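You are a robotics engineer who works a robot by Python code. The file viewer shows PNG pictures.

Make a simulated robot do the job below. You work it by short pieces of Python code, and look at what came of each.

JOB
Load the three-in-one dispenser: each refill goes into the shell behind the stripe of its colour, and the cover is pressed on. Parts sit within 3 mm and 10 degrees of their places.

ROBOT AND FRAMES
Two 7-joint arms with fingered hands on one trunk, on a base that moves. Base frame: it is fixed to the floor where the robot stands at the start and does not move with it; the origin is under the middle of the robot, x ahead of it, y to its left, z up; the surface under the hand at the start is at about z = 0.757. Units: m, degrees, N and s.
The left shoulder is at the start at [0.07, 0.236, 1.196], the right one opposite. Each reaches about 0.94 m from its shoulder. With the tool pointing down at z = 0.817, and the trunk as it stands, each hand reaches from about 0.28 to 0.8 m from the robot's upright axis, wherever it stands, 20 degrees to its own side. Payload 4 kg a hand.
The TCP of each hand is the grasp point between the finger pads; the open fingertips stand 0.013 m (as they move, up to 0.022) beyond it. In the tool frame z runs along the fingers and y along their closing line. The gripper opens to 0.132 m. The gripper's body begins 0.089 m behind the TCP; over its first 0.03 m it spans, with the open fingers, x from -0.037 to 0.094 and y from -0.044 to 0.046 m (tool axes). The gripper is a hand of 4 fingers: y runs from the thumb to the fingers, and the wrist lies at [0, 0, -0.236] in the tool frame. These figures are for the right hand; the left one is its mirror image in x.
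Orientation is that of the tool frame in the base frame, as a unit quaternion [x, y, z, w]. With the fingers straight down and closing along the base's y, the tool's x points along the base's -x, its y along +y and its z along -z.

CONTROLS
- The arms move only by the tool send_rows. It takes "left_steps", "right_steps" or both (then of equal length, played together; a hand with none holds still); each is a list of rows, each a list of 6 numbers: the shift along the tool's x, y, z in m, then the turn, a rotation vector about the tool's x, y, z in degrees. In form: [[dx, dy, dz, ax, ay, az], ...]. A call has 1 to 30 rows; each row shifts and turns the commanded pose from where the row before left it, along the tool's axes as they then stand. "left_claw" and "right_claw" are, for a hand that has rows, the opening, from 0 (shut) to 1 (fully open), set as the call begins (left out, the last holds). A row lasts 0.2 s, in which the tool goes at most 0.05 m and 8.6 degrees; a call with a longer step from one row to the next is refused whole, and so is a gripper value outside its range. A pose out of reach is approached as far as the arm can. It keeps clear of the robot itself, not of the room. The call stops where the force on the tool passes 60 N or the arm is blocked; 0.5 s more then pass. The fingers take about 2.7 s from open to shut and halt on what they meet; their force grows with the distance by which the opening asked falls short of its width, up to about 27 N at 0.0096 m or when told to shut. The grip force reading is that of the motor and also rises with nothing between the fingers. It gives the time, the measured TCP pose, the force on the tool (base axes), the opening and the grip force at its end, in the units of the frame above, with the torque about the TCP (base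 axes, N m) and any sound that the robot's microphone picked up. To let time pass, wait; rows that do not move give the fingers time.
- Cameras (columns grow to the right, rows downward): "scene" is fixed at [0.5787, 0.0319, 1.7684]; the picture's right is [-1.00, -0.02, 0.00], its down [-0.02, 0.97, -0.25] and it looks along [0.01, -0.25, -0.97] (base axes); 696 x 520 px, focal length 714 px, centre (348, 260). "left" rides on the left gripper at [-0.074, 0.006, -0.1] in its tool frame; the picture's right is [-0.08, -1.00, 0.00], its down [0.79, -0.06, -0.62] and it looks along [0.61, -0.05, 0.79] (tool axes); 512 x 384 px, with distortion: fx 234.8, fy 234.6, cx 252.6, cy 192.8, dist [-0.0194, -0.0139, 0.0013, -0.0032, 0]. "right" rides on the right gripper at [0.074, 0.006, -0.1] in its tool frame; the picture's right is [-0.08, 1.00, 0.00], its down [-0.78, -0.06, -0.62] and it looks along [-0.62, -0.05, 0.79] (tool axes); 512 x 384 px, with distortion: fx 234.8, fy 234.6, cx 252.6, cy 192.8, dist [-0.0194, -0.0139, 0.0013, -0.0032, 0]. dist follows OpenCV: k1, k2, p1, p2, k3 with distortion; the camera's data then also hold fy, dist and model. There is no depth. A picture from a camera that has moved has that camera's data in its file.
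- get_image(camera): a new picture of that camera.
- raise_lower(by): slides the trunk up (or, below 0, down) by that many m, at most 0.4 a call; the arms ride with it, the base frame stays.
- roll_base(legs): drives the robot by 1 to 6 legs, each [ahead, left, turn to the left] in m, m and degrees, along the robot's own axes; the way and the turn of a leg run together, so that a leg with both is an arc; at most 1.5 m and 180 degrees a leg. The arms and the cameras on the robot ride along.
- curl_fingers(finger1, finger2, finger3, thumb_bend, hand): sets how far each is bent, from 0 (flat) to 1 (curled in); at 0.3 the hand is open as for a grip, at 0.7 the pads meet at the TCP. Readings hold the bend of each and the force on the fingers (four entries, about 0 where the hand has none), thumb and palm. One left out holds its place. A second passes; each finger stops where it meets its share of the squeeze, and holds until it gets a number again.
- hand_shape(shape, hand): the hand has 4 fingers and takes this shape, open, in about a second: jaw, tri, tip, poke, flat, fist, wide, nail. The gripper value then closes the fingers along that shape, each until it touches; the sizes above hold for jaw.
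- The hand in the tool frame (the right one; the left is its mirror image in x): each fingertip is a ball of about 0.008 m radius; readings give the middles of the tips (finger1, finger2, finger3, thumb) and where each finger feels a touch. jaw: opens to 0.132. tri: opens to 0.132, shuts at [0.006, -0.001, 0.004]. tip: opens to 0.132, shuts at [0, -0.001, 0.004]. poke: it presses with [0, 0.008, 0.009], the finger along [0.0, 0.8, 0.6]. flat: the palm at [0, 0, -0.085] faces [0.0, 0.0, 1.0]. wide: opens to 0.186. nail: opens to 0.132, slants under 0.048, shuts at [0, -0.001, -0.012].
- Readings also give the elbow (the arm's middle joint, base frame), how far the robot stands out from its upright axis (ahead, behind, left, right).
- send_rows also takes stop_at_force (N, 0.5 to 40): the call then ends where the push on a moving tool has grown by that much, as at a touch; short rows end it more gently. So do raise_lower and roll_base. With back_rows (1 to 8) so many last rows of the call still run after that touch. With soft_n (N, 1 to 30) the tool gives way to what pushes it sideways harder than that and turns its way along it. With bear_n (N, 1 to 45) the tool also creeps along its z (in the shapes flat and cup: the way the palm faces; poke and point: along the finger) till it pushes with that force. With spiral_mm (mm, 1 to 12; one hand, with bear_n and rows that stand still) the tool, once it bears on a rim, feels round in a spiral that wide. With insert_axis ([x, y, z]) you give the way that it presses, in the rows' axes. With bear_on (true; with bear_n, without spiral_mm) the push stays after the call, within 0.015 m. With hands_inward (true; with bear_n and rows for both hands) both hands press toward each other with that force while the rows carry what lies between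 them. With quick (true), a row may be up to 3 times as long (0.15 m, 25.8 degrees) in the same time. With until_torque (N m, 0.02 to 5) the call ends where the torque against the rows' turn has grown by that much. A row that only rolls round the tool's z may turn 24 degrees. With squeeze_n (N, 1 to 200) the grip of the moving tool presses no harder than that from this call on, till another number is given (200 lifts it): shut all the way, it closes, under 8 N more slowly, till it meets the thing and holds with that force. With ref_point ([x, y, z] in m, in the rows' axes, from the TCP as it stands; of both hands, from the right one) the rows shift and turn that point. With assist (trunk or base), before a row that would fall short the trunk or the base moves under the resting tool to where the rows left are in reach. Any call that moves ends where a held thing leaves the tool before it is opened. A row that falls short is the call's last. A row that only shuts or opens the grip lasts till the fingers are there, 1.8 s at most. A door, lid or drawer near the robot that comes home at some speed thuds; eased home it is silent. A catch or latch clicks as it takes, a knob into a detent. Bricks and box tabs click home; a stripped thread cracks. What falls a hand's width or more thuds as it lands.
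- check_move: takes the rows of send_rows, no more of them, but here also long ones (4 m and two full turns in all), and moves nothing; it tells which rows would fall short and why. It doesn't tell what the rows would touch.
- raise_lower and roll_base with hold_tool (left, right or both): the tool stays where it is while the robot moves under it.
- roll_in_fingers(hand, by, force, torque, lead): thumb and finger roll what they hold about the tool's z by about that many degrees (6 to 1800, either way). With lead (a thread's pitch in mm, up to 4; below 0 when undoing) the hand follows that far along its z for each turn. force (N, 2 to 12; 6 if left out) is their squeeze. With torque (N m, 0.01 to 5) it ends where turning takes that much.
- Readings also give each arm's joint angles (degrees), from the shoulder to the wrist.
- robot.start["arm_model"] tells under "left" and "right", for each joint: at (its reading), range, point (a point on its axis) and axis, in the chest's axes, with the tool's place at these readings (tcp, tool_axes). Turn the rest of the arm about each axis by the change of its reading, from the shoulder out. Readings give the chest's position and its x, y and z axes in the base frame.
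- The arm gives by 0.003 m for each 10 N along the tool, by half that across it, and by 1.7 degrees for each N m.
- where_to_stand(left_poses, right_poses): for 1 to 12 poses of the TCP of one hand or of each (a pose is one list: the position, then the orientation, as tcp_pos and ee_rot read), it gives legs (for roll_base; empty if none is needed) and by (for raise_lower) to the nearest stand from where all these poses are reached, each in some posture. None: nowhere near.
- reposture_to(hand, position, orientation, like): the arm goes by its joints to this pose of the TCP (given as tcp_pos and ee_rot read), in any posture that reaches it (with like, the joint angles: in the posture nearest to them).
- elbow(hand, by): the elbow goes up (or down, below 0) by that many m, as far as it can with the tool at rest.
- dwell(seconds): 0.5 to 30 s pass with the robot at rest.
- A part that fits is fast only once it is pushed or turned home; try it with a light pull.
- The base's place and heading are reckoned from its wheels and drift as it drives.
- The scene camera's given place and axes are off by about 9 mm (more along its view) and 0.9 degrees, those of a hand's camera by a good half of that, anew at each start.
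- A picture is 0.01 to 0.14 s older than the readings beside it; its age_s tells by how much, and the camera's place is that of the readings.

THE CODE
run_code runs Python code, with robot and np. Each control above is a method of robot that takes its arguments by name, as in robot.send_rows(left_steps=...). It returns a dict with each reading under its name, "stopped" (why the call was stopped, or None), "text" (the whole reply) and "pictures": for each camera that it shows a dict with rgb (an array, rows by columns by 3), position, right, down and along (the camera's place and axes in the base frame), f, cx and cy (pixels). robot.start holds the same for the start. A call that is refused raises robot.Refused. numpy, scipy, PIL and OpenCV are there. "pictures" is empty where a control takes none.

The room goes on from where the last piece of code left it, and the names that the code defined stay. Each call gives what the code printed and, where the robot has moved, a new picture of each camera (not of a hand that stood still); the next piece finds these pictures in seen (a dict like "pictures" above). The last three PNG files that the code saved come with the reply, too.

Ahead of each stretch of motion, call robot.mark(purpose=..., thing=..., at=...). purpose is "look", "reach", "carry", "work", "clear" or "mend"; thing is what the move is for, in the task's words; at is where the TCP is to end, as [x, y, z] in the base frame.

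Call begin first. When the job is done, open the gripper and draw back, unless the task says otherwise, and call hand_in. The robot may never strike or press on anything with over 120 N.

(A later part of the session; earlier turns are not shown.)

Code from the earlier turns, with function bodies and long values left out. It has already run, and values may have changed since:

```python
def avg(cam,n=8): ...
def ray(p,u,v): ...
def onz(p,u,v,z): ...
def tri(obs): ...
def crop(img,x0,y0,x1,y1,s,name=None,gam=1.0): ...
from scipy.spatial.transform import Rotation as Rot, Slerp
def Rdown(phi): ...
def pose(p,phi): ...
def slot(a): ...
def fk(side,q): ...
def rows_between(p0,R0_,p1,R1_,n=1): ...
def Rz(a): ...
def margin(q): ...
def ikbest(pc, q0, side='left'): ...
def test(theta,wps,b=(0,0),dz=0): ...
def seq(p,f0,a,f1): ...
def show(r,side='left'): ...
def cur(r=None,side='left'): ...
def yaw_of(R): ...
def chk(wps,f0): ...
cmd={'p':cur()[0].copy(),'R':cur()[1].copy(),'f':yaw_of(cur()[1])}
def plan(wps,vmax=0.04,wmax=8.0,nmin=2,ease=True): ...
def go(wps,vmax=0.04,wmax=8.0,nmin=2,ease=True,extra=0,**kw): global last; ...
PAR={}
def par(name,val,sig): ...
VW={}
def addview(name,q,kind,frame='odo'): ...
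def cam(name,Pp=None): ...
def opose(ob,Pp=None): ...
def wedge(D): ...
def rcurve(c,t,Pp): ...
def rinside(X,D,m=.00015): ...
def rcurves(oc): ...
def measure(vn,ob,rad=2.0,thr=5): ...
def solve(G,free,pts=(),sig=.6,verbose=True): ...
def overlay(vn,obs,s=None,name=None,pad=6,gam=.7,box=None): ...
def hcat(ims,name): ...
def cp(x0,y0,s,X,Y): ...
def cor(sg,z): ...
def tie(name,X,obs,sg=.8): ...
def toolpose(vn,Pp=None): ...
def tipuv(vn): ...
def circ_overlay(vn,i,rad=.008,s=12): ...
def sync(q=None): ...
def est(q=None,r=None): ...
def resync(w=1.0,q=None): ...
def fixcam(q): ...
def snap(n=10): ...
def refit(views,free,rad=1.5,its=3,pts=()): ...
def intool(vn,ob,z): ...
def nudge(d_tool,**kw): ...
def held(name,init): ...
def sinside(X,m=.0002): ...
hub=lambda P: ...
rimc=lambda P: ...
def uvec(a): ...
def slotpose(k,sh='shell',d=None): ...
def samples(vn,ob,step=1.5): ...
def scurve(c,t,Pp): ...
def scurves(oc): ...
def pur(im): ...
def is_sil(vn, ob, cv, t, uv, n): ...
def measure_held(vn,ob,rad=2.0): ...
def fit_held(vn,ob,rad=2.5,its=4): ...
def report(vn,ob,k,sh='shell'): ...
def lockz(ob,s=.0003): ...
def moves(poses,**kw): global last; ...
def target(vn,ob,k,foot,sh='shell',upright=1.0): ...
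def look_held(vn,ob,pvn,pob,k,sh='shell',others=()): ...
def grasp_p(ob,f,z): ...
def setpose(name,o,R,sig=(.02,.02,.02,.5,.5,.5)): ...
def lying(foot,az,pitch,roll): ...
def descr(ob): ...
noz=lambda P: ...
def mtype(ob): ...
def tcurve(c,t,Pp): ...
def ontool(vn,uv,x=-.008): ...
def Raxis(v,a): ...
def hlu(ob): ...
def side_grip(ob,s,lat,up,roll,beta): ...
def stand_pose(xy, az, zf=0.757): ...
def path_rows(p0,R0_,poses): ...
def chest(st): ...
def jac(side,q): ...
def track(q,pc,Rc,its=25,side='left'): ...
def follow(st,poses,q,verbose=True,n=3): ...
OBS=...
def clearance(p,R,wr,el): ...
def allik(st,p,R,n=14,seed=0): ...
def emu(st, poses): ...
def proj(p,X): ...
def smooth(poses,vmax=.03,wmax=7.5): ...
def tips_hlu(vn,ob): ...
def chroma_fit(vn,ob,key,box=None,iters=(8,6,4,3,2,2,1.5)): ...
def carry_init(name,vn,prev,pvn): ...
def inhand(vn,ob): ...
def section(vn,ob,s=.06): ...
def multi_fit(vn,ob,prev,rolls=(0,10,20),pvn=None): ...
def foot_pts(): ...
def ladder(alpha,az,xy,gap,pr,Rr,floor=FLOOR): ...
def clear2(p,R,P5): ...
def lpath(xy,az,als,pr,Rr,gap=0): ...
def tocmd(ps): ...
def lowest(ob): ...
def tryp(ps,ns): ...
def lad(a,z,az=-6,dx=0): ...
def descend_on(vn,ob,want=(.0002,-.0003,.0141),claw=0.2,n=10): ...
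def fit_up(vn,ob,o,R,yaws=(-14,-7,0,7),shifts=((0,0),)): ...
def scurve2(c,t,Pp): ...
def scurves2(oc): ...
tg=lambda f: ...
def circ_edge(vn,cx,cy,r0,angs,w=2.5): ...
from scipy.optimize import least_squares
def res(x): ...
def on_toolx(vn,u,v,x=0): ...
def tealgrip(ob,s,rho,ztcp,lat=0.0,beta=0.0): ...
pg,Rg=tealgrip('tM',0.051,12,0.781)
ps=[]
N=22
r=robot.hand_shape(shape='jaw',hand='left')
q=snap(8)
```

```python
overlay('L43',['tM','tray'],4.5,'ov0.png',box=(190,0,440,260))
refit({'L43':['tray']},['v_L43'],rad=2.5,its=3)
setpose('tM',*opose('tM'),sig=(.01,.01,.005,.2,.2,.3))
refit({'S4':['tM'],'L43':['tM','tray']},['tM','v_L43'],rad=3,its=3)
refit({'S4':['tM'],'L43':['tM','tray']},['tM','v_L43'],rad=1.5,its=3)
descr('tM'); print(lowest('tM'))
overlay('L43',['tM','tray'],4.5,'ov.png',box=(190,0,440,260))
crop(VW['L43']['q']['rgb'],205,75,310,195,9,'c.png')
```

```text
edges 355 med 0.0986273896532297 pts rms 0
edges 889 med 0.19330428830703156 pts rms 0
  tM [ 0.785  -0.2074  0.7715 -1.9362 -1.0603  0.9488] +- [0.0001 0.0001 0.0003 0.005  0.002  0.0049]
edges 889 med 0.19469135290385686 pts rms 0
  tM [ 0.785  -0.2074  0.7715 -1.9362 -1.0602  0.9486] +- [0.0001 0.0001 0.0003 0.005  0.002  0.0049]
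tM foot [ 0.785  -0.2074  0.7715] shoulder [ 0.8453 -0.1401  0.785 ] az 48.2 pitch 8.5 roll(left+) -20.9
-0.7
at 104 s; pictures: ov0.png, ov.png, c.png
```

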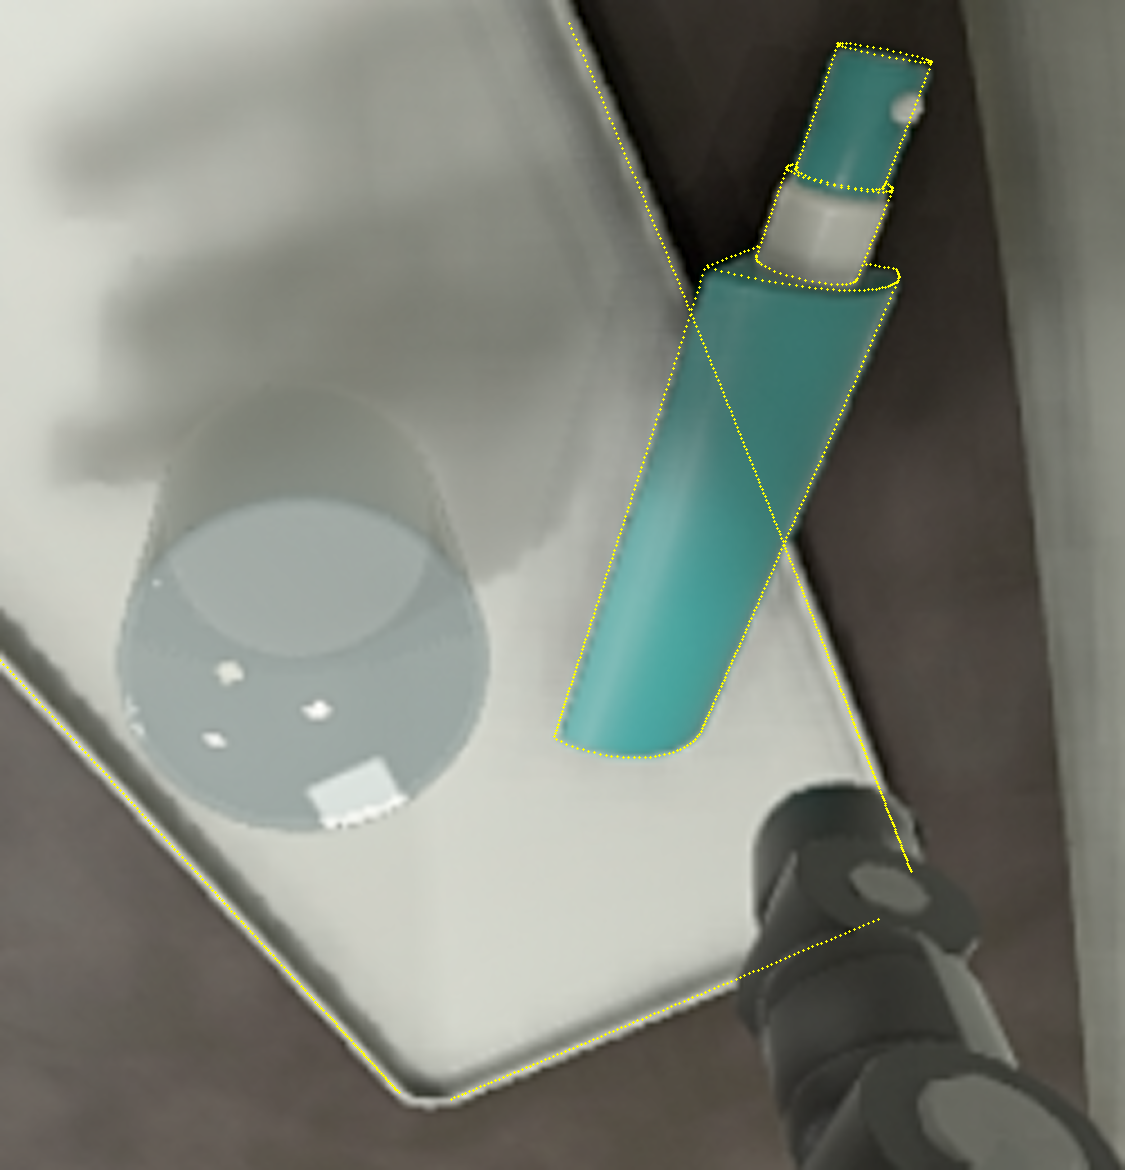

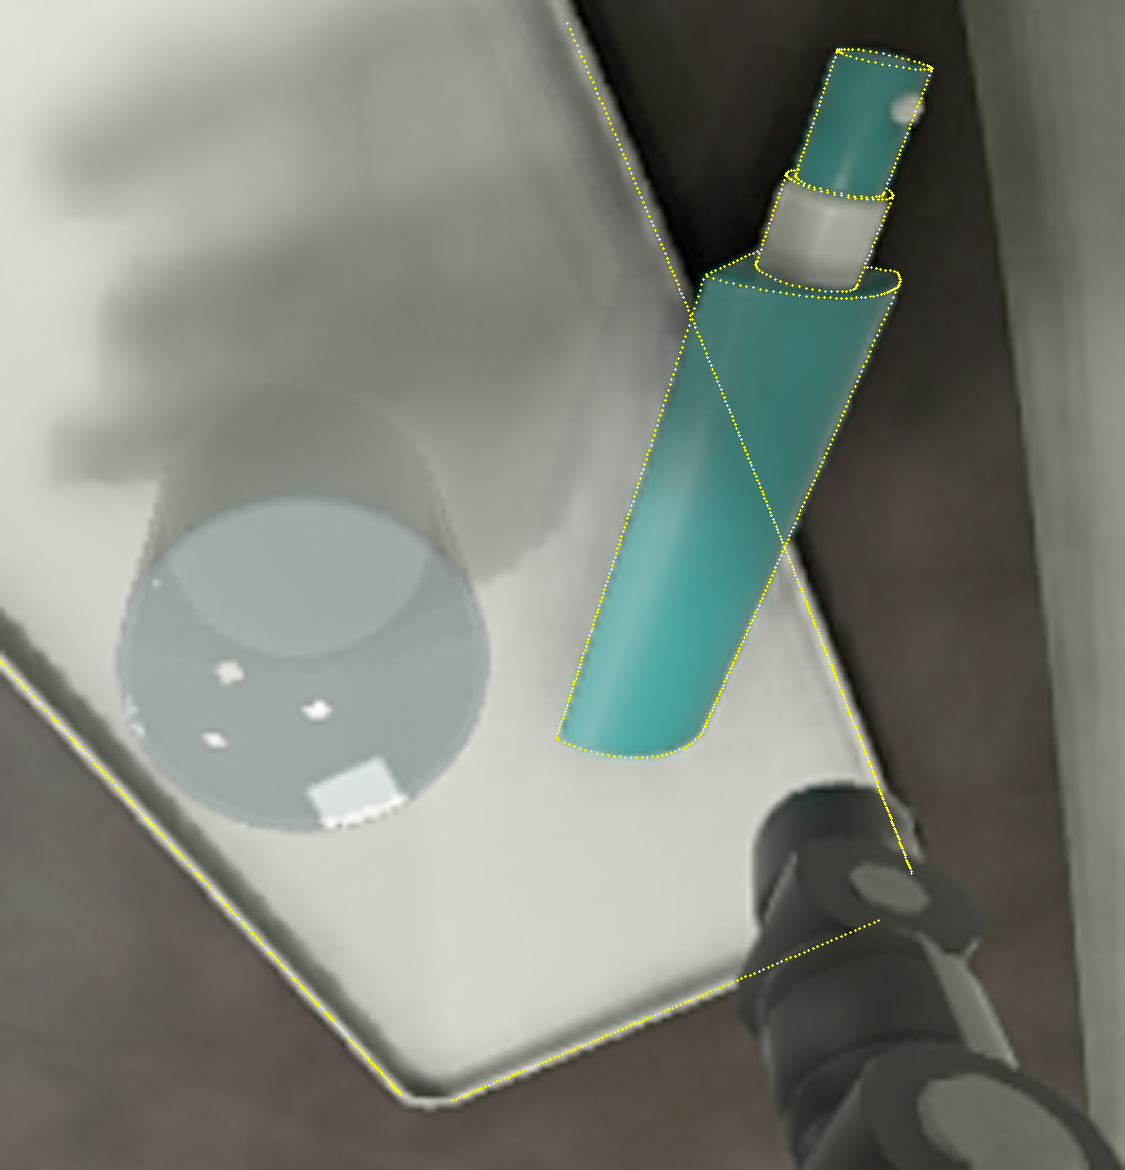

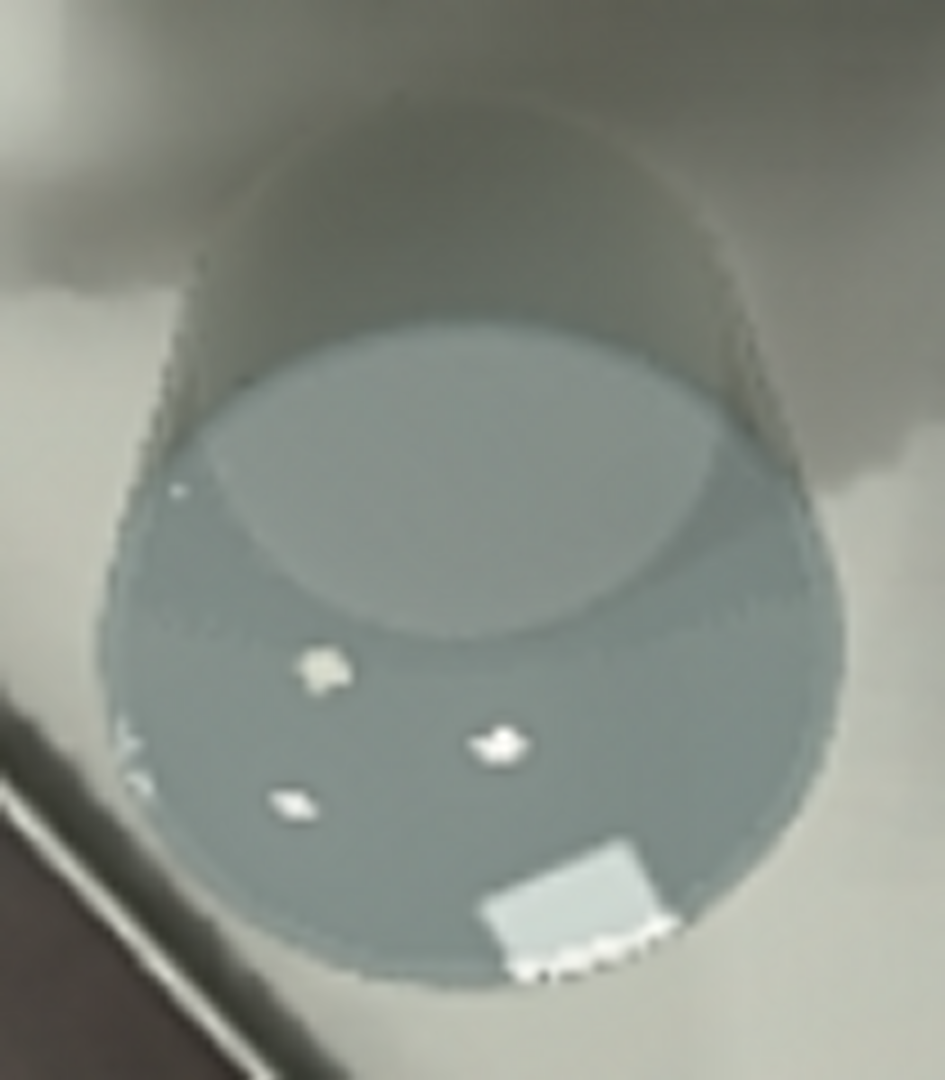

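```python
from scipy.ndimage import map_coordinates
def vimg(vn):
    q=VW[vn]['q']; return np.asarray(q['f32'] if 'f32' in q else q['rgb'],float)
def ring(c3,Rm,r,angs):
    a=np.radians(np.asarray(angs,float)); return c3+r*(np.cos(a)[:,None]*Rm[:,0]+np.sin(a)[:,None]*Rm[:,1])
def pj(vn,X):
    return np.atleast_2d(np.array(proj(cam(vn),np.asarray(X))))
def edges_on(vn,fun,ts,w=2.5,gmin=4):
    im=vimg(vn); uv=pj(vn,fun(ts)); uv2=pj(vn,fun(np.asarray(ts)+1e-2)); tg=uv2-uv; tg/=np.linalg.norm(tg,axis=1)[:,None]; n=np.c_[tg[:,1],-tg[:,0]]
    ds=np.arange(-w-.7,w+.71,.1); out=[]
    for t,u,nn,tt in zip(ts,uv,n,tg):
        pr=0
        for k in (-.8,0,.8):
            P=u+ds[:,None]*nn+k*tt
            pr=pr+np.stack([map_coordinates(im[...,c],[P[:,1],P[:,0]],order=1,mode='nearest') for c in range(3)],1)/3
        g=np.linalg.norm(pr[14:]-pr[:-14],axis=1); i=int(np.argmax(g))
        if 0<i<len(g)-1 and g[i]>gmin:
            sel=(g>0.85*g[i])&(np.abs(np.arange(len(g))-i)<8); d=np.average(ds[7:-7][sel],weights=g[sel])
            out.append((t,u+d*nn,nn))
    return out
I3=np.eye(3)
print(pj('L43',ring(np.array([.749,-.13,.83]),I3,.028,[0,90])).shape)
def cov_curves(x):
    cx,cy,r,zt,ri=x
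    return {('L43','top'):(lambda a:ring(np.array([cx,cy,zt]),I3,r,a),np.arange(0,360,5.)),
            ('L43','bin'):(lambda a:ring(np.array([cx,cy,.7613]),I3,ri,a),np.arange(170,290,5.)),
            ('S4','top'):(lambda a:ring(np.array([cx,cy,zt]),I3,r,a),np.arange(0,360,6.))}
x=np.array([.7492,-.1299,.0282,.826,.027])
for w in (6,3,2,1.5):
    E={k:edges_on(k[0],f,ts,w) for k,(f,ts) in cov_curves(x).items()}
    def res(x):
        C=cov_curves(x); o=[]
        for k,e in E.items():
            if not e: continue
            uv=pj(k[0],C[k][0](np.array([a[0] for a in e]))); o+=list(np.sum((uv-np.array([a[1] for a in e]))*np.array([a[2] for a in e]),1))
        return np.array(o)
    s=least_squares(res,x,loss='soft_l1',f_scale=.3,x_scale=.001); x=s.x; print(x,np.median(np.abs(s.fun)),{k:len(e) for k,e in E.items()})
COV=dict(xy=x[:2].copy(),r=x[2],H=x[3]-.7613,ri=x[4])
from PIL import Image, ImageDraw
def draw(vn,curves,box,s,name,gam=0.8):
    im=np.clip(vimg(vn),0,255); x0,y0,x1,y1=box
    I=Image.fromarray((255*(im/255)**gam).astype(np.uint8)).crop(box).resize((int((x1-x0)*s),int((y1-y0)*s)),Image.BICUBIC); d=ImageDraw.Draw(I)
    for X in curves:
        for u,v in pj(vn,X):
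            a,b=(u+.5-x0)*s,(v+.5-y0)*s; d.ellipse([a-1,b-1,a+1,b+1],fill=(255,255,0))
    I.save(name)
A=np.arange(0,360,4.)
draw('L43',[ring(np.array([*x[:2],x[3]]),I3,x[2],A),ring(np.array([*x[:2],.7613]),I3,x[2],A),ring(np.array([*x[:2],.7613]),I3,x[4],A)],(205,75,310,195),9,'c.png')
for u,v in [(190+962/4.5,0),(190+1010/4.5,330/4.5),(190+1050/4.5,700/4.5),(190+1088/4.5,1160/4.5)]:
    P=np.array(onz(cam('L43'),u-.5,v-.5,.757)); print('wall',np.round(P,4),round(P[0]-(.9106+.164*P[1]),4))
```

```text
(2, 2)
[ 0.75   -0.131   0.0284  0.8274  0.0278] 0.3639351440968942 {('L43', 'top'): 71, ('L43', 'bin'): 23, ('S4', 'top'): 60}
[ 0.7501 -0.1312  0.0284  0.8271  0.0277] 0.2752506933139865 {('L43', 'top'): 67, ('L43', 'bin'): 24, ('S4', 'top'): 60}
[ 0.7501 -0.1312  0.0284  0.827   0.0277] 0.28003557355265557 {('L43', 'top'): 66, ('L43', 'bin'): 24, ('S4', 'top'): 60}
[ 0.7501 -0.1312  0.0284  0.8269  0.0277] 0.280357605263049 {('L43', 'top'): 62, ('L43', 'bin'): 24, ('S4', 'top'): 60}
wall [ 0.8904 -0.127   0.757 ] 0.0006
wall [ 0.8809 -0.1829  0.757 ] 0.0003
wall [ 0.8658 -0.271   0.757 ] -0.0003
wall [ 0.8327 -0.4656  0.757 ] -0.0015
at 104 s; pictures: c.png
```

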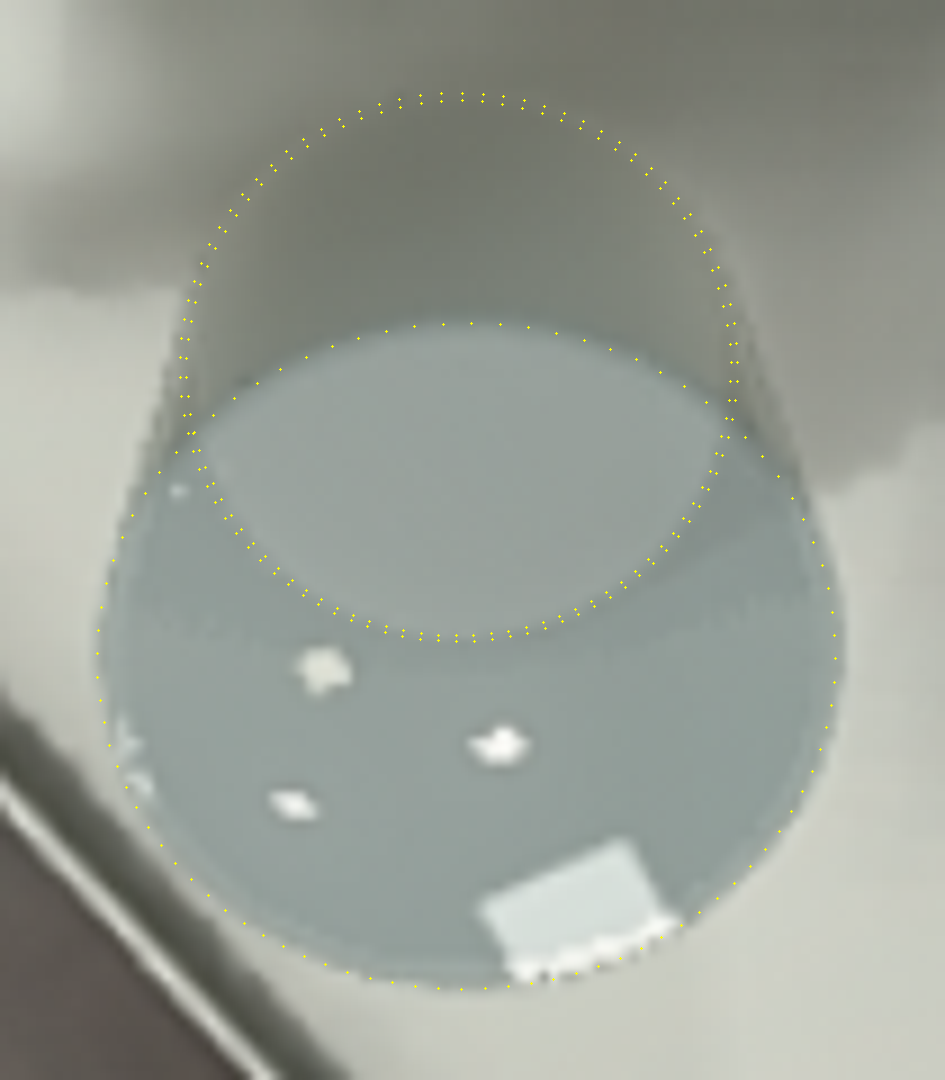

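```python
print(PAR['v_L43'], cmd['p']-cur()[0])
robot.mark(purpose='mend',thing='cover (in the way of the fallen teal refill)',at=[0.750,-0.131,0.815])
off=cmd['p']-cur()[0]
pc=np.array([0.7501,-0.1312,0.815])+off*0.5
p0=cmd['p'].copy()
ps=[(p0+(pc-p0)*np.array([min(1,e*2),min(1,e*2),e]),cmd['R'],1) for e in (0.08,0.25,0.47,0.69,0.87,0.97,1.0)]
r=moves(ps,left_claw=0.57)
print(cur()[0])
q=snap(4); addview('L44',q,'left')
draw('L44',[ring(np.array([*COV['xy'],.8269]),I3,COV['r'],A),ring(np.array([*COV['xy'],.7613]),I3,COV['r'],A)],(130,40,400,330),3.5,'c.png')
```

```text
[ 0.0003  0.0005  0.0001  0.0004 -0.0001 -0.0013] [-0.0025 -0.0016  0.0009]
t 106.8 stopped None | p [0.7496, -0.1308, 0.8146] q [-0.403, 0.915, 0.001, 0.001] F [0.4, -0.2, -0.3] T [0.0, 0.05, 0.01] w 0.0742 gf 0.1
  ff [0.0, 0.1, 0.0, 0.1, 0.1, 0.0] tips [[-0.0229, 0.0453, 0.0055], [-0.0002, 0.0441, 0.0055], [0.0232, 0.0454, 0.0049], [0.0003, -0.0467, 0.0029]] j [83.7, 55.9, -117.3, 79.2, -57.3, 2.1, -47.6] base [0.103, 0.0935, -60.3] chest [0.1065, 0.0931, 1.3193]
   ["left joints allow a turn about the tool's z of: [130.0, -230.0]"]
[ 0.7496 -0.1308  0.8146]
at 107 s; pictures: scene, left, c.png
```

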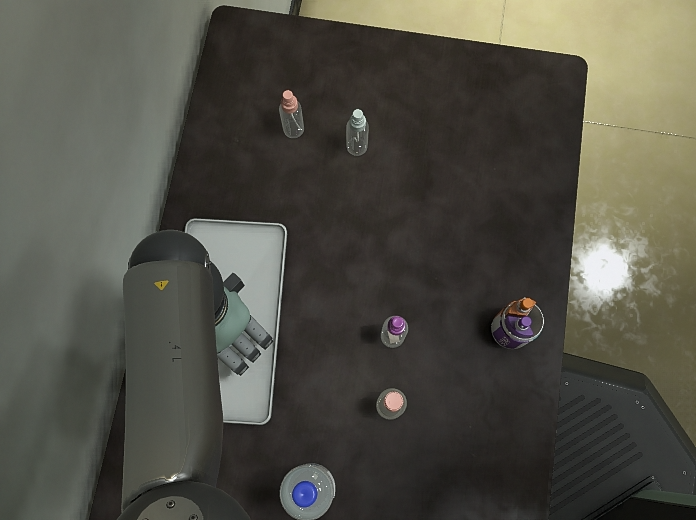

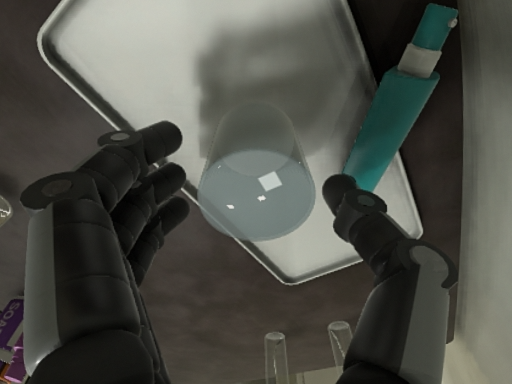

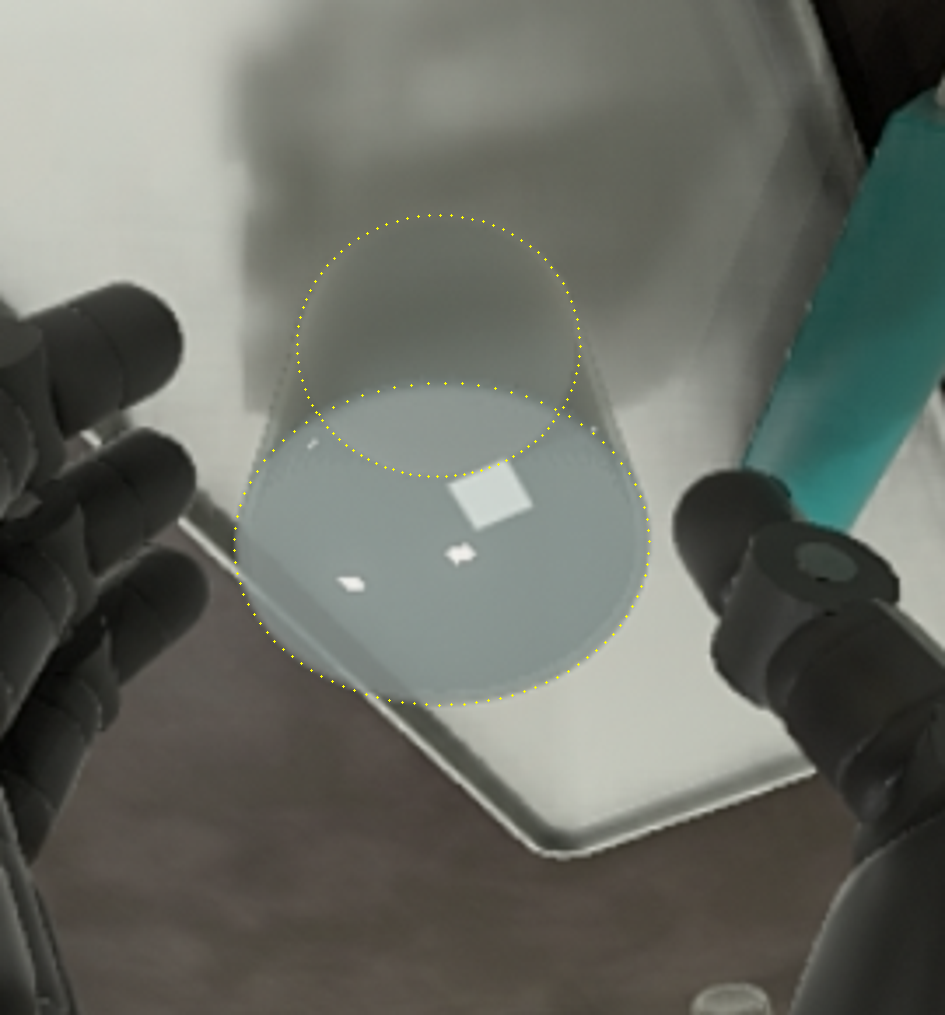

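```python
r=robot.send_rows(left_steps=[[0]*6]*3,left_claw=0.0,squeeze_n=6); last=r; show(r); print(r.get('left_touch'))
q=snap(4); addview('L45',q,'left')
draw('L45',[ring(np.array([*COV['xy'],.8269]),I3,COV['r'],A),ring(np.array([*COV['xy'],.7613]),I3,COV['r'],A)],(130,40,400,330),3.5,'c.png')
```

```text
t 108.7 stopped None | p [0.7495, -0.1308, 0.8147] q [-0.403, 0.915, 0.001, 0.001] F [0.6, 0.9, 0.5] T [0.0, -0.04, -0.01] w 0.0496 gf 3.4
  ff [0.1, 0.0, 1.2, 0.0, 1.2, 0.0] tips [[-0.0226, 0.0269, 0.0053], [0.0005, 0.0348, 0.0058], [0.023, 0.0235, 0.0064], [0.0, -0.0394, 0.0032]] j [83.7, 55.9, -117.3, 79.2, -57.3, 2.1, -47.6] base [0.103, 0.0935, -60.3] chest [0.1064, 0.0931, 1.3193]
   ["left joints allow a turn about the tool's z of: [130.0, -230.0]"]
[None, None, [0.0188, 0.019, 0.0063], [-0.0016, -0.0315, 0.0025]]
at 109 s; pictures: scene, left, c.png
```

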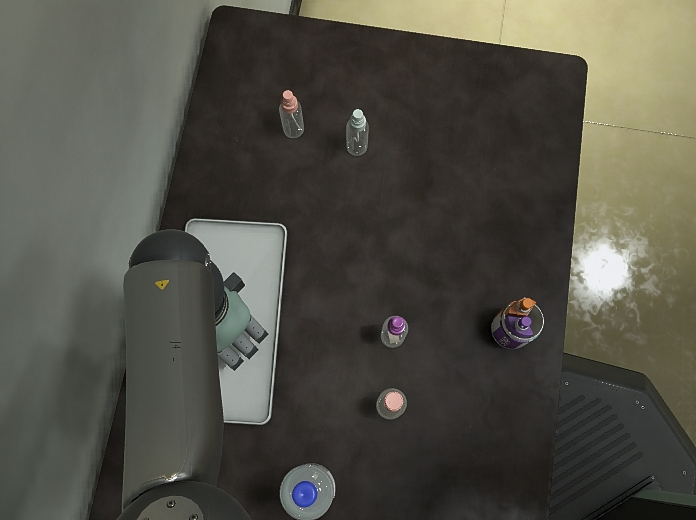

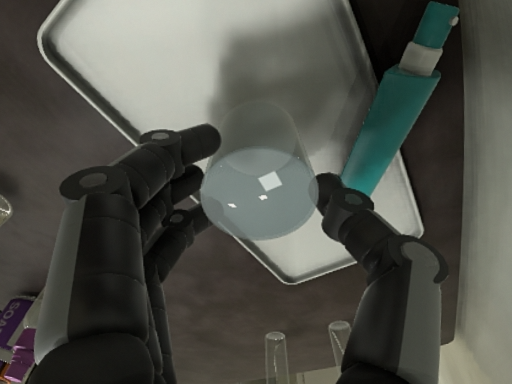

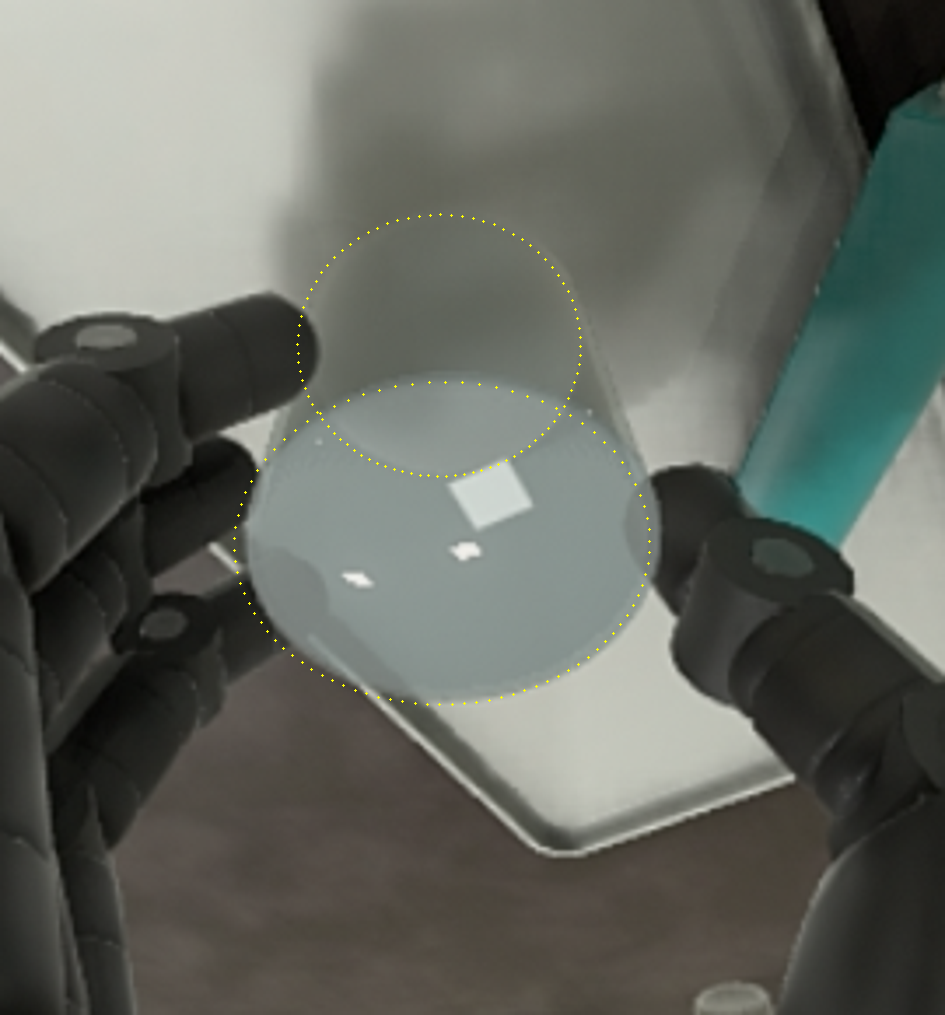

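```python
r=robot.send_rows(left_steps=[[0]*6]*5); last=r; show(r); print(r.get('left_touch'))
```

```text
t 109.9 stopped None | p [0.7495, -0.1308, 0.8145] q [-0.403, 0.915, 0.001, 0.001] F [0.3, -0.3, 0.2] T [-0.03, 0.0, 0.03] w 0.0483 gf 6.2
  ff [2.0, 1.5, 1.7, 0.1, 5.1, 0.1] tips [[-0.0232, 0.0253, 0.0047], [-0.0001, 0.0336, 0.005], [0.0225, 0.0239, 0.0047], [-0.0006, -0.0378, 0.0027]] j [83.7, 55.9, -117.3, 79.2, -57.3, 2.1, -47.6] base [0.103, 0.0935, -60.3] chest [0.1065, 0.093, 1.3193]
   ["left joints allow a turn about the tool's z of: [130.0, -230.0]"]
[[-0.0194, 0.0211, 0.0058], [-0.0003, 0.027, 0.0051], [0.0195, 0.0184, 0.0057], [-0.0012, -0.03, 0.0035]]
at 110 s; pictures: scene
```

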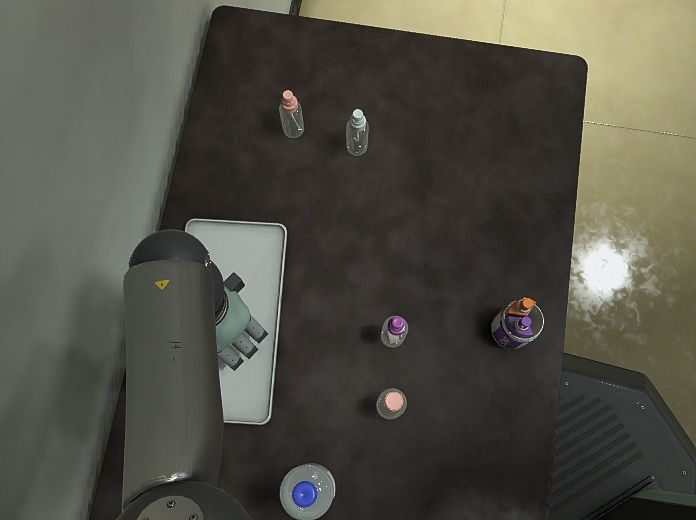

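```python
robot.mark(purpose='mend',thing='cover (set aside on the tray)',at=[0.738,-0.062,0.815])
p0=cmd['p'].copy(); d=np.array([-0.012,0.069,0]); R0=cmd['R']
ps=[(p0+d*e+[0,0,z],R0,1) for e,z in ((0,.004),(.08,.008),(.3,.009),(.6,.009),(.87,.008),(1,.004))]
r=moves(ps)
r=moves([(p0+d+[0,0,-.002],R0,3)],stop_at_force=1.5)
print(r.get('left_touch'))
```

```text
t 111.6 stopped None | p [0.7371, -0.0627, 0.8193] q [-0.403, 0.915, 0.001, 0.002] F [-0.5, 0.5, 0.0] T [-0.01, 0.02, 0.02] w 0.0483 gf 6.0
  ff [1.9, 1.4, 1.8, 0.0, 5.0, 0.1] tips [[-0.0232, 0.0253, 0.0047], [-0.0001, 0.0336, 0.005], [0.0225, 0.0239, 0.0047], [-0.0006, -0.0378, 0.0027]] j [88.5, 66.8, -123.1, 92.1, -55.5, -2.0, -47.4] base [0.103, 0.0935, -60.3] chest [0.1077, 0.0934, 1.3155]
   ["left joints allow a turn about the tool's z of: [130.0, -220.0]"]
t 112.9 stopped stopped in row 3 (left hand): the force on the tool changed by as much as was asked; the commanded pose now lies on the row's line, as far along as the tool got | p [0.7375, -0.062, 0.8146] q [-0.402, 0.916, 0.001, 0.001] F [-0.4, 0.1, 1.1] T [0.01, -0.03, -0.01] w 0.0483 gf 5.8
  ff [1.8, 1.5, 2.0, 0.1, 5.3, 0.0] tips [[-0.0232, 0.0253, 0.0047], [-0.0001, 0.0336, 0.005], [0.0225, 0.0239, 0.0047], [-0.0006, -0.0378, 0.0027]] j [87.8, 66.5, -123.1, 91.6, -55.0, -1.9, -47.6] base [0.103, 0.0935, -60.3] chest [0.1075, 0.0935, 1.3155]
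   ["left joints allow a turn about the tool's z of: [130.0, -220.0]", "stopped in row 3 (left hand): the force on the tool changed by as much as was asked; the commanded pose now lies on the row's line, as far along as the tool got"]
[[-0.0191, 0.0209, 0.0043], [0.0, 0.0275, 0.0044], [0.0192, 0.019, 0.005], [-0.0012, -0.0297, 0.0027]]
at 113 s; pictures: scene, left
```

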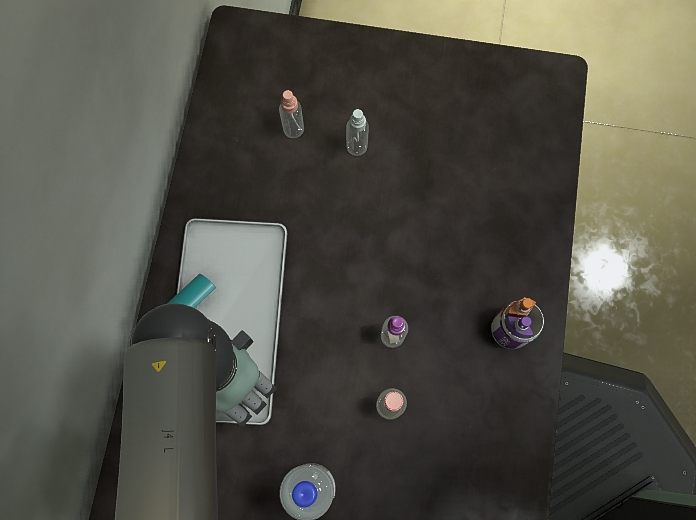

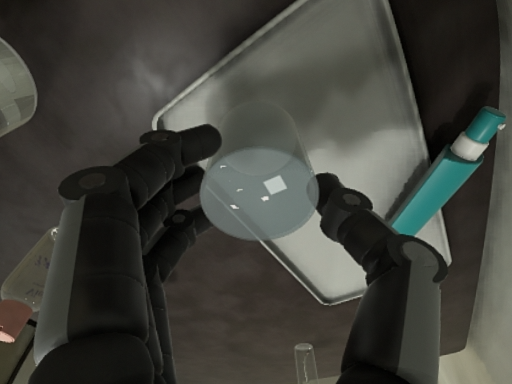

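```python
robot.mark(purpose='clear',thing='cover',at=[0.738,-0.062,0.852])
p0=cmd['p'].copy(); R0=cmd['R']
COV['xy']=cur()[0][:2]+cur()[1][:2,1]*(-0.002); OBS['cover']=(*COV['xy'],0.029,0.828)
r=moves([(p0,R0,2),(p0+[0,0,.010],R0,1),(p0+[0,0,.028],R0,1),(p0+[0,0,.040],R0,1)],left_claw=0.55)
pg,Rg=tealgrip('tM',0.050,12,0.7815,lat=0.0014)
print('axis in tool',Rg.T@(opose('tM')[0]+opose('tM')[1][:,2]*0.05-pg))
ppre=pg-Rg[:,2]*0.030
robot.mark(purpose='mend',thing='teal refill (lying)',at=list(map(float,np.round(pg,3))))
p1=cmd['p'].copy(); pm=pg-Rg[:,2]*0.068
from scipy.spatial.transform import Slerp
sl=Slerp([0,1],Rot.from_matrix([R0,Rg]))
ps=[]
for e in (0.08,0.25,0.45,0.65,0.82,0.93):
    p=p1+(pm-p1)*e; p[2]=p1[2]+0.002-0.010*max(0,e-.6)/.4
    ps.append((p,sl(e).as_matrix(),1))
ps+=[(pg-Rg[:,2]*0.055,Rg,1),(pg-Rg[:,2]*0.040,Rg,1),(ppre,Rg,1)]
print([np.round(p[0],3).tolist() for p in ps])
r=moves(ps,left_claw=0.32)
q=snap(8); addview('L46',q,'left')
overlay('L46',['tM','tray'],4,'ov.png',box=(130,20,400,300))
```

```text
t 115.4 stopped None | p [0.738, -0.0639, 0.8551] q [-0.402, 0.916, 0.001, 0.001] F [0.0, 0.5, -0.4] T [-0.02, -0.02, 0.02] w 0.0729 gf 0.0
  ff [0.0, 0.0, 0.0, 0.0, 0.0, 0.0] tips [[-0.0237, 0.0441, 0.0052], [0.0002, 0.0441, 0.0051], [0.0226, 0.0435, 0.006], [0.0001, -0.0463, 0.003]] j [92.6, 69.4, -121.0, 95.2, -61.4, -1.8, -47.3] base [0.103, 0.0935, -60.3] chest [0.1076, 0.0935, 1.3155]
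   ["left joints allow a turn about the tool's z of: [130.0, -220.0]"]
axis in tool [ 0.     -0.0008  0.0028]
[[0.743, -0.07, 0.856], [0.754, -0.087, 0.856], [0.768, -0.107, 0.856], [0.782, -0.126, 0.855], [0.794, -0.143, 0.85], [0.802, -0.153, 0.848], [0.808, -0.162, 0.835], [0.811, -0.164, 0.821], [0.812, -0.165, 0.811]]
t 117.6 stopped None | p [0.8146, -0.1647, 0.8122] q [-0.404, 0.909, -0.097, 0.041] F [-0.5, -0.3, 0.4] T [0.0, -0.02, -0.01] w 0.0419 gf 0.1
  ff [0.0, 0.0, 0.0, 0.0, 0.0, 0.0] tips [[-0.0227, 0.0295, 0.0046], [-0.0002, 0.0286, 0.005], [0.0222, 0.0293, 0.005], [0.0009, -0.0302, 0.003]] j [85.4, 56.3, -121.4, 75.6, -45.7, -1.9, -49.7] base [0.103, 0.0935, -60.3] chest [0.1067, 0.0928, 1.3117]
   ["left joints allow a turn about the tool's z of: [130.0, -240.0]"]
at 118 s; pictures: scene, left, ov.png
```

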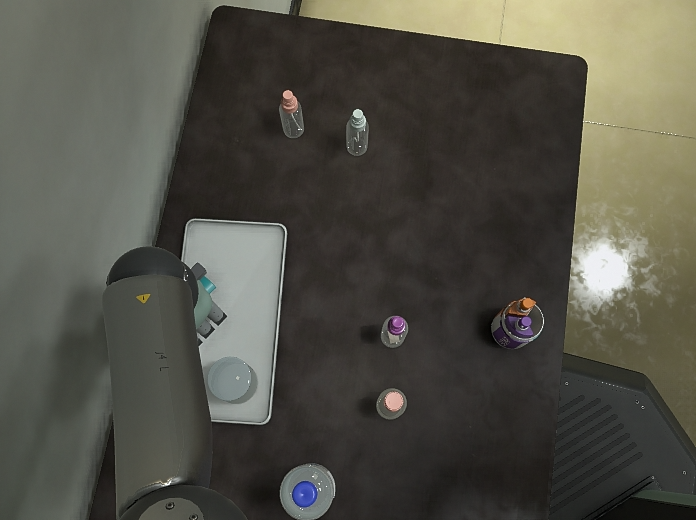

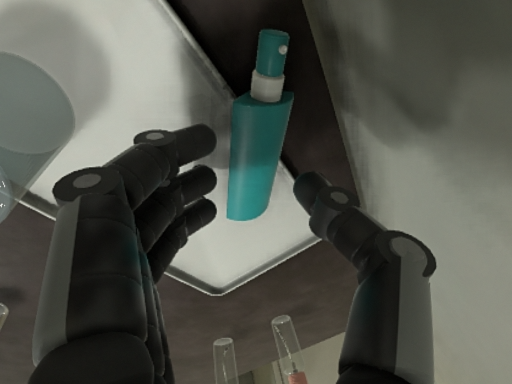

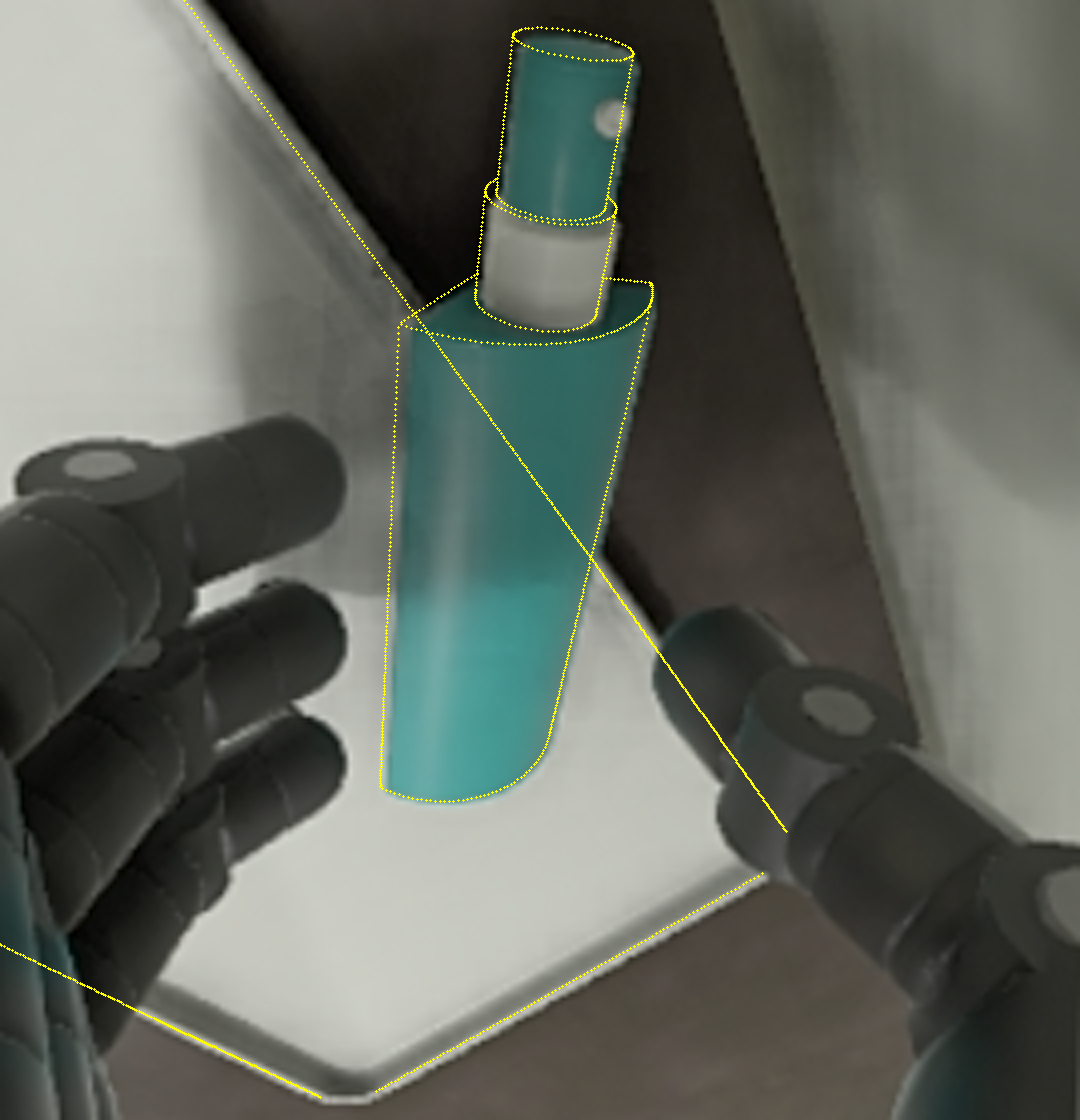

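```python
G={'S4':['tM'],'L43':['tM','tray'],'L46':['tM','tray']}
refit({'L46':['tM','tray']},['v_L46'],rad=3,its=3)
refit(G,['tM','v_L43','v_L46'],rad=1.5,its=3)
descr('tM'); print(lowest('tM'),PAR['v_L46'])
tp,tR=toolpose('L46'); o,R=opose('tM')
ot=tR.T@(o-tp); Rt=tR.T@R; t=-ot[0]/Rt[0,2]; print('s',t,'axis',ot+t*Rt[:,2],'ax',Rt[:,2],'mid',Rt[:,0])
pg,Rg=tealgrip('tM',0.050,12,0.7815,lat=0.0014)
print('grip',pg,'now',tp,'step in tool',tR.T@(pg-tp),np.degrees(Rot.from_matrix(tR.T@Rg).as_rotvec()))
wallgap=lambda P:(0.9106+0.164*P[1]-P[0])*0.987
nT=np.array([np.cos(PAR['tray'][2]),np.sin(PAR['tray'][2])])
for nm,v in dict(thj=[-.011,-.066,-.042],thj2=[-.011,-.062,-.07],cam=[-.097,-.016,-.10],cam2=[-.097,-.016,-.085],f1=[-.023,.029,.005],f1c=[-.023,.017,.005],th=[0,-.030,.003],thc=[0,-.019,.003]).items():
    P=pg+Rg@np.array(v); print(nm,np.round(P,4),'wall',round(wallgap(P),4),'to rim line',round(PAR['tdim'][0]-nT@(P[:2]-PAR['tray'][:2]),4))
overlay('L46',['tM','tray'],4,'ov.png',box=(130,20,400,300))
```

```text
edges 660 med 0.20515979545295468 pts rms 0
edges 1576 med 0.19350170835340025 pts rms 0
  tM [ 0.7852 -0.2076  0.7713 -1.9413 -1.0643  0.9629] +- [0.0001 0.0001 0.0002 0.0034 0.0013 0.0024]
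tM foot [ 0.7852 -0.2076  0.7713] shoulder [ 0.846  -0.1405  0.7836] az 47.9 pitch 7.8 roll(left+) -20.9
-1.0 [ 0.0005  0.001   0.0001  0.0014  0.0006 -0.0024]
s 0.051899943367705426 axis [ 0.     -0.0009  0.0345] ax [-0.9903 -0.0283 -0.1362] mid [ 0.1297 -0.5413 -0.8308]
grip [ 0.8174 -0.1699  0.7815] now [ 0.8139 -0.164   0.8118] step in tool [ 0.0019 -0.0002  0.0311] [ 0.0162 -0.2298  0.0121]
thj [ 0.8662 -0.1992  0.8363] wall 0.0116 to rim line -0.0391
thj2 [ 0.859  -0.1927  0.8629] wall 0.0198 to rim line -0.0315
cam [ 0.8787 -0.0945  0.8826] wall 0.0162 to rim line -0.0451
cam2 [ 0.881  -0.0966  0.868 ] wall 0.0136 to rim line -0.0475
f1 [ 0.8126 -0.1345  0.7706] wall 0.075 to rim line 0.0184
f1c [ 0.8213 -0.1424  0.7731] wall 0.0651 to rim line 0.0092
th [ 0.8396 -0.19    0.7848] wall 0.0393 to rim line -0.012
thc [ 0.8317 -0.1828  0.7825] wall 0.0483 to rim line -0.0036
at 118 s; pictures: ov.png
```

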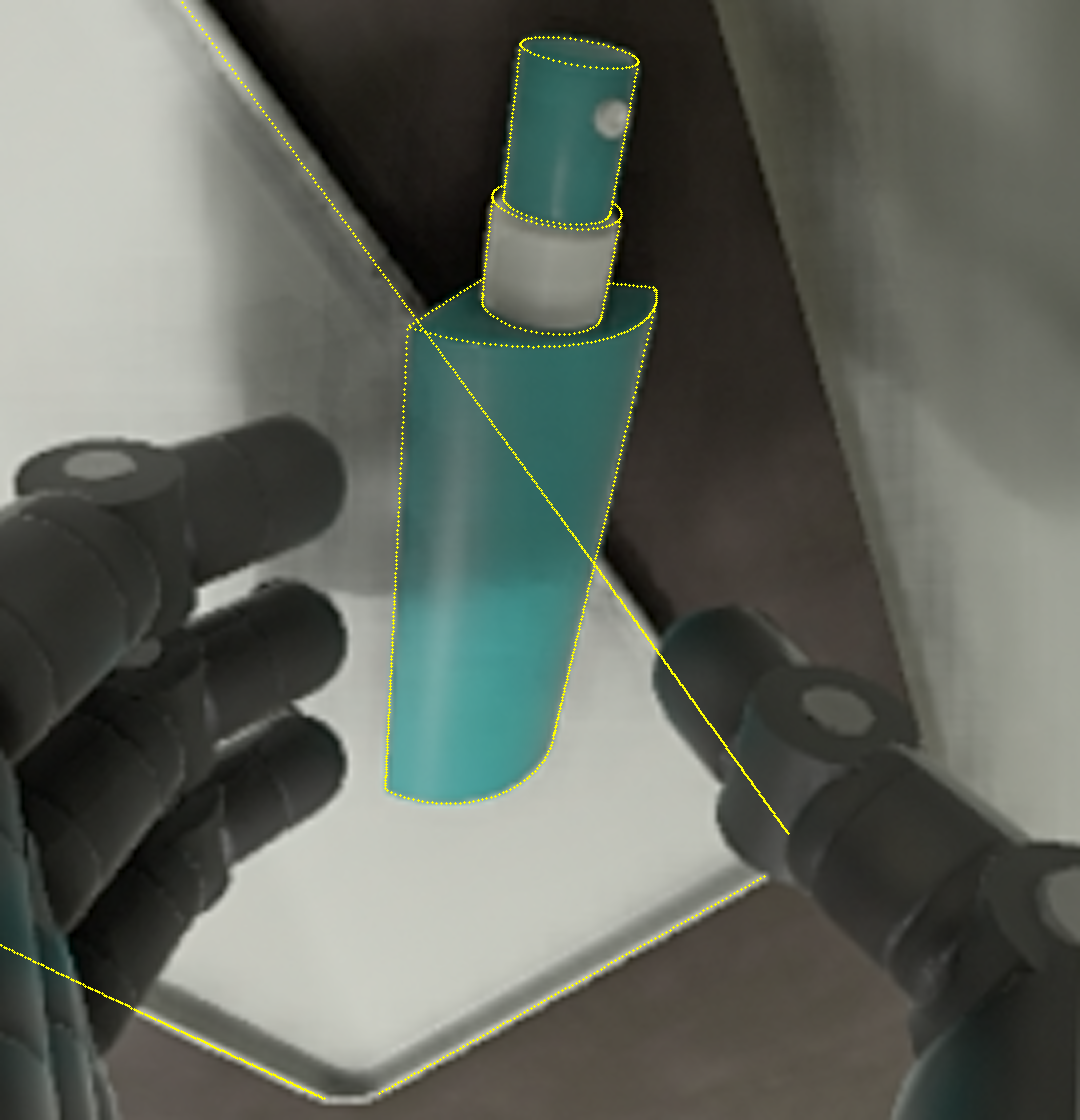

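```python
p0=cmd['p'].copy(); R0=cmd['R']
r=moves([(p0+R0@np.array([0.001,-0.0002,0.012]),R0,1),(p0+R0@np.array([0.0012,-0.0002,0.022]),R0,1)],stop_at_force=3)
if not r['stopped']:
    r=moves([(p0+R0@np.array([0.0012,-0.0002,0.028]),R0,2),(p0+R0@np.array([0.0012,-0.0002,0.035]),R0,5)],stop_at_force=2,left_claw=0.27)
print(r.get('left_touch'))
q=snap(8); addview('L47',q,'left')
refit({'L47':['tray']},['v_L47'],rad=3,its=2)
setpose('t47',*opose('tM'),sig=(.003,.003,.003,.05,.05,.1))
refit({'L47':['t47']},['t47'],rad=2.5,its=3); descr('t47')
def xsec(vn,ob):
    tp,tR=toolpose(vn); o,R=opose(ob)
    ot=tR.T@(o-tp); Rt=tR.T@R; t=-ot[0]/Rt[0,2]; a=ot+t*Rt[:,2]
    print('s %.1f axis y,z %s pitch in hand %.1f yaw %.1f mid-angle %.1f'%(t*1e3,np.round(a[1:]*1e3,1),np.degrees(-np.arcsin(Rt[2,2])),np.degrees(np.arcsin(Rt[1,2])),np.degrees(np.arctan2(-Rt[1,0],-Rt[2,0]))))
xsec('L47','t47')
overlay('L47',['t47','tray'],4,'ov.png',box=(130,0,400,280))
```

```text
t 118.9 stopped None | p [0.8151, -0.1692, 0.7915] q [-0.404, 0.909, -0.097, 0.041] F [0.7, -0.3, 0.6] T [0.02, -0.01, 0.02] w 0.0422 gf 0.1
  ff [0.1, 0.0, 0.0, 0.0, 0.1, 0.0] tips [[-0.0227, 0.0295, 0.0046], [-0.0002, 0.0286, 0.005], [0.0222, 0.0293, 0.005], [0.0009, -0.0302, 0.003]] j [82.3, 53.9, -121.2, 71.5, -43.4, -0.8, -50.1] base [0.103, 0.0935, -60.3] chest [0.1066, 0.0927, 1.3116]
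   ["left joints allow a turn about the tool's z of: [130.0, -250.0]"]
t 120.9 stopped stopped in row 7 (left hand): the force on the tool changed by as much as was asked; the commanded pose now lies on the row's line, as far along as the tool got | p [0.8175, -0.1712, 0.7808] q [-0.405, 0.908, -0.096, 0.041] F [0.3, 0.1, 1.2] T [0.01, 0.01, -0.01] w 0.0359 gf 0.2
  ff [0.5, 0.0, 0.1, 0.0, 0.0, 0.0] tips [[-0.023, 0.0258, 0.0055], [-0.0006, 0.0263, 0.0052], [0.0226, 0.0247, 0.0052], [-0.0002, -0.0269, 0.0032]] j [80.7, 52.6, -121.1, 69.4, -42.2, -0.3, -50.3] base [0.103, 0.0935, -60.3] chest [0.1065, 0.0928, 1.3116]
   ["left joints allow a turn about the tool's z of: [130.0, -250.0]", "stopped in row 7 (left hand): the force on the tool changed by as much as was asked; the commanded pose now lies on the row's line, as far along as the tool got"]
[[-0.0254, 0.0255, 0.0138], None, None, None]
edges 335 med 0.1279689655295605 pts rms 0
edges 418 med 0.28380245646233704 pts rms 0
  t47 [ 0.7857 -0.2072  0.7711 -1.923  -1.0634  0.9418] +- [0.0001 0.0001 0.0001 0.0047 0.001  0.0022]
t47 foot [ 0.7857 -0.2072  0.7711] shoulder [ 0.8456 -0.1395  0.7848] az 48.5 pitch 8.6 roll(left+) -21.4
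s 49.6 axis y,z [-0.7  1.7] pitch in hand 8.7 yaw -1.5 mid-angle 33.7
at 121 s; pictures: scene, left, ov.png
```

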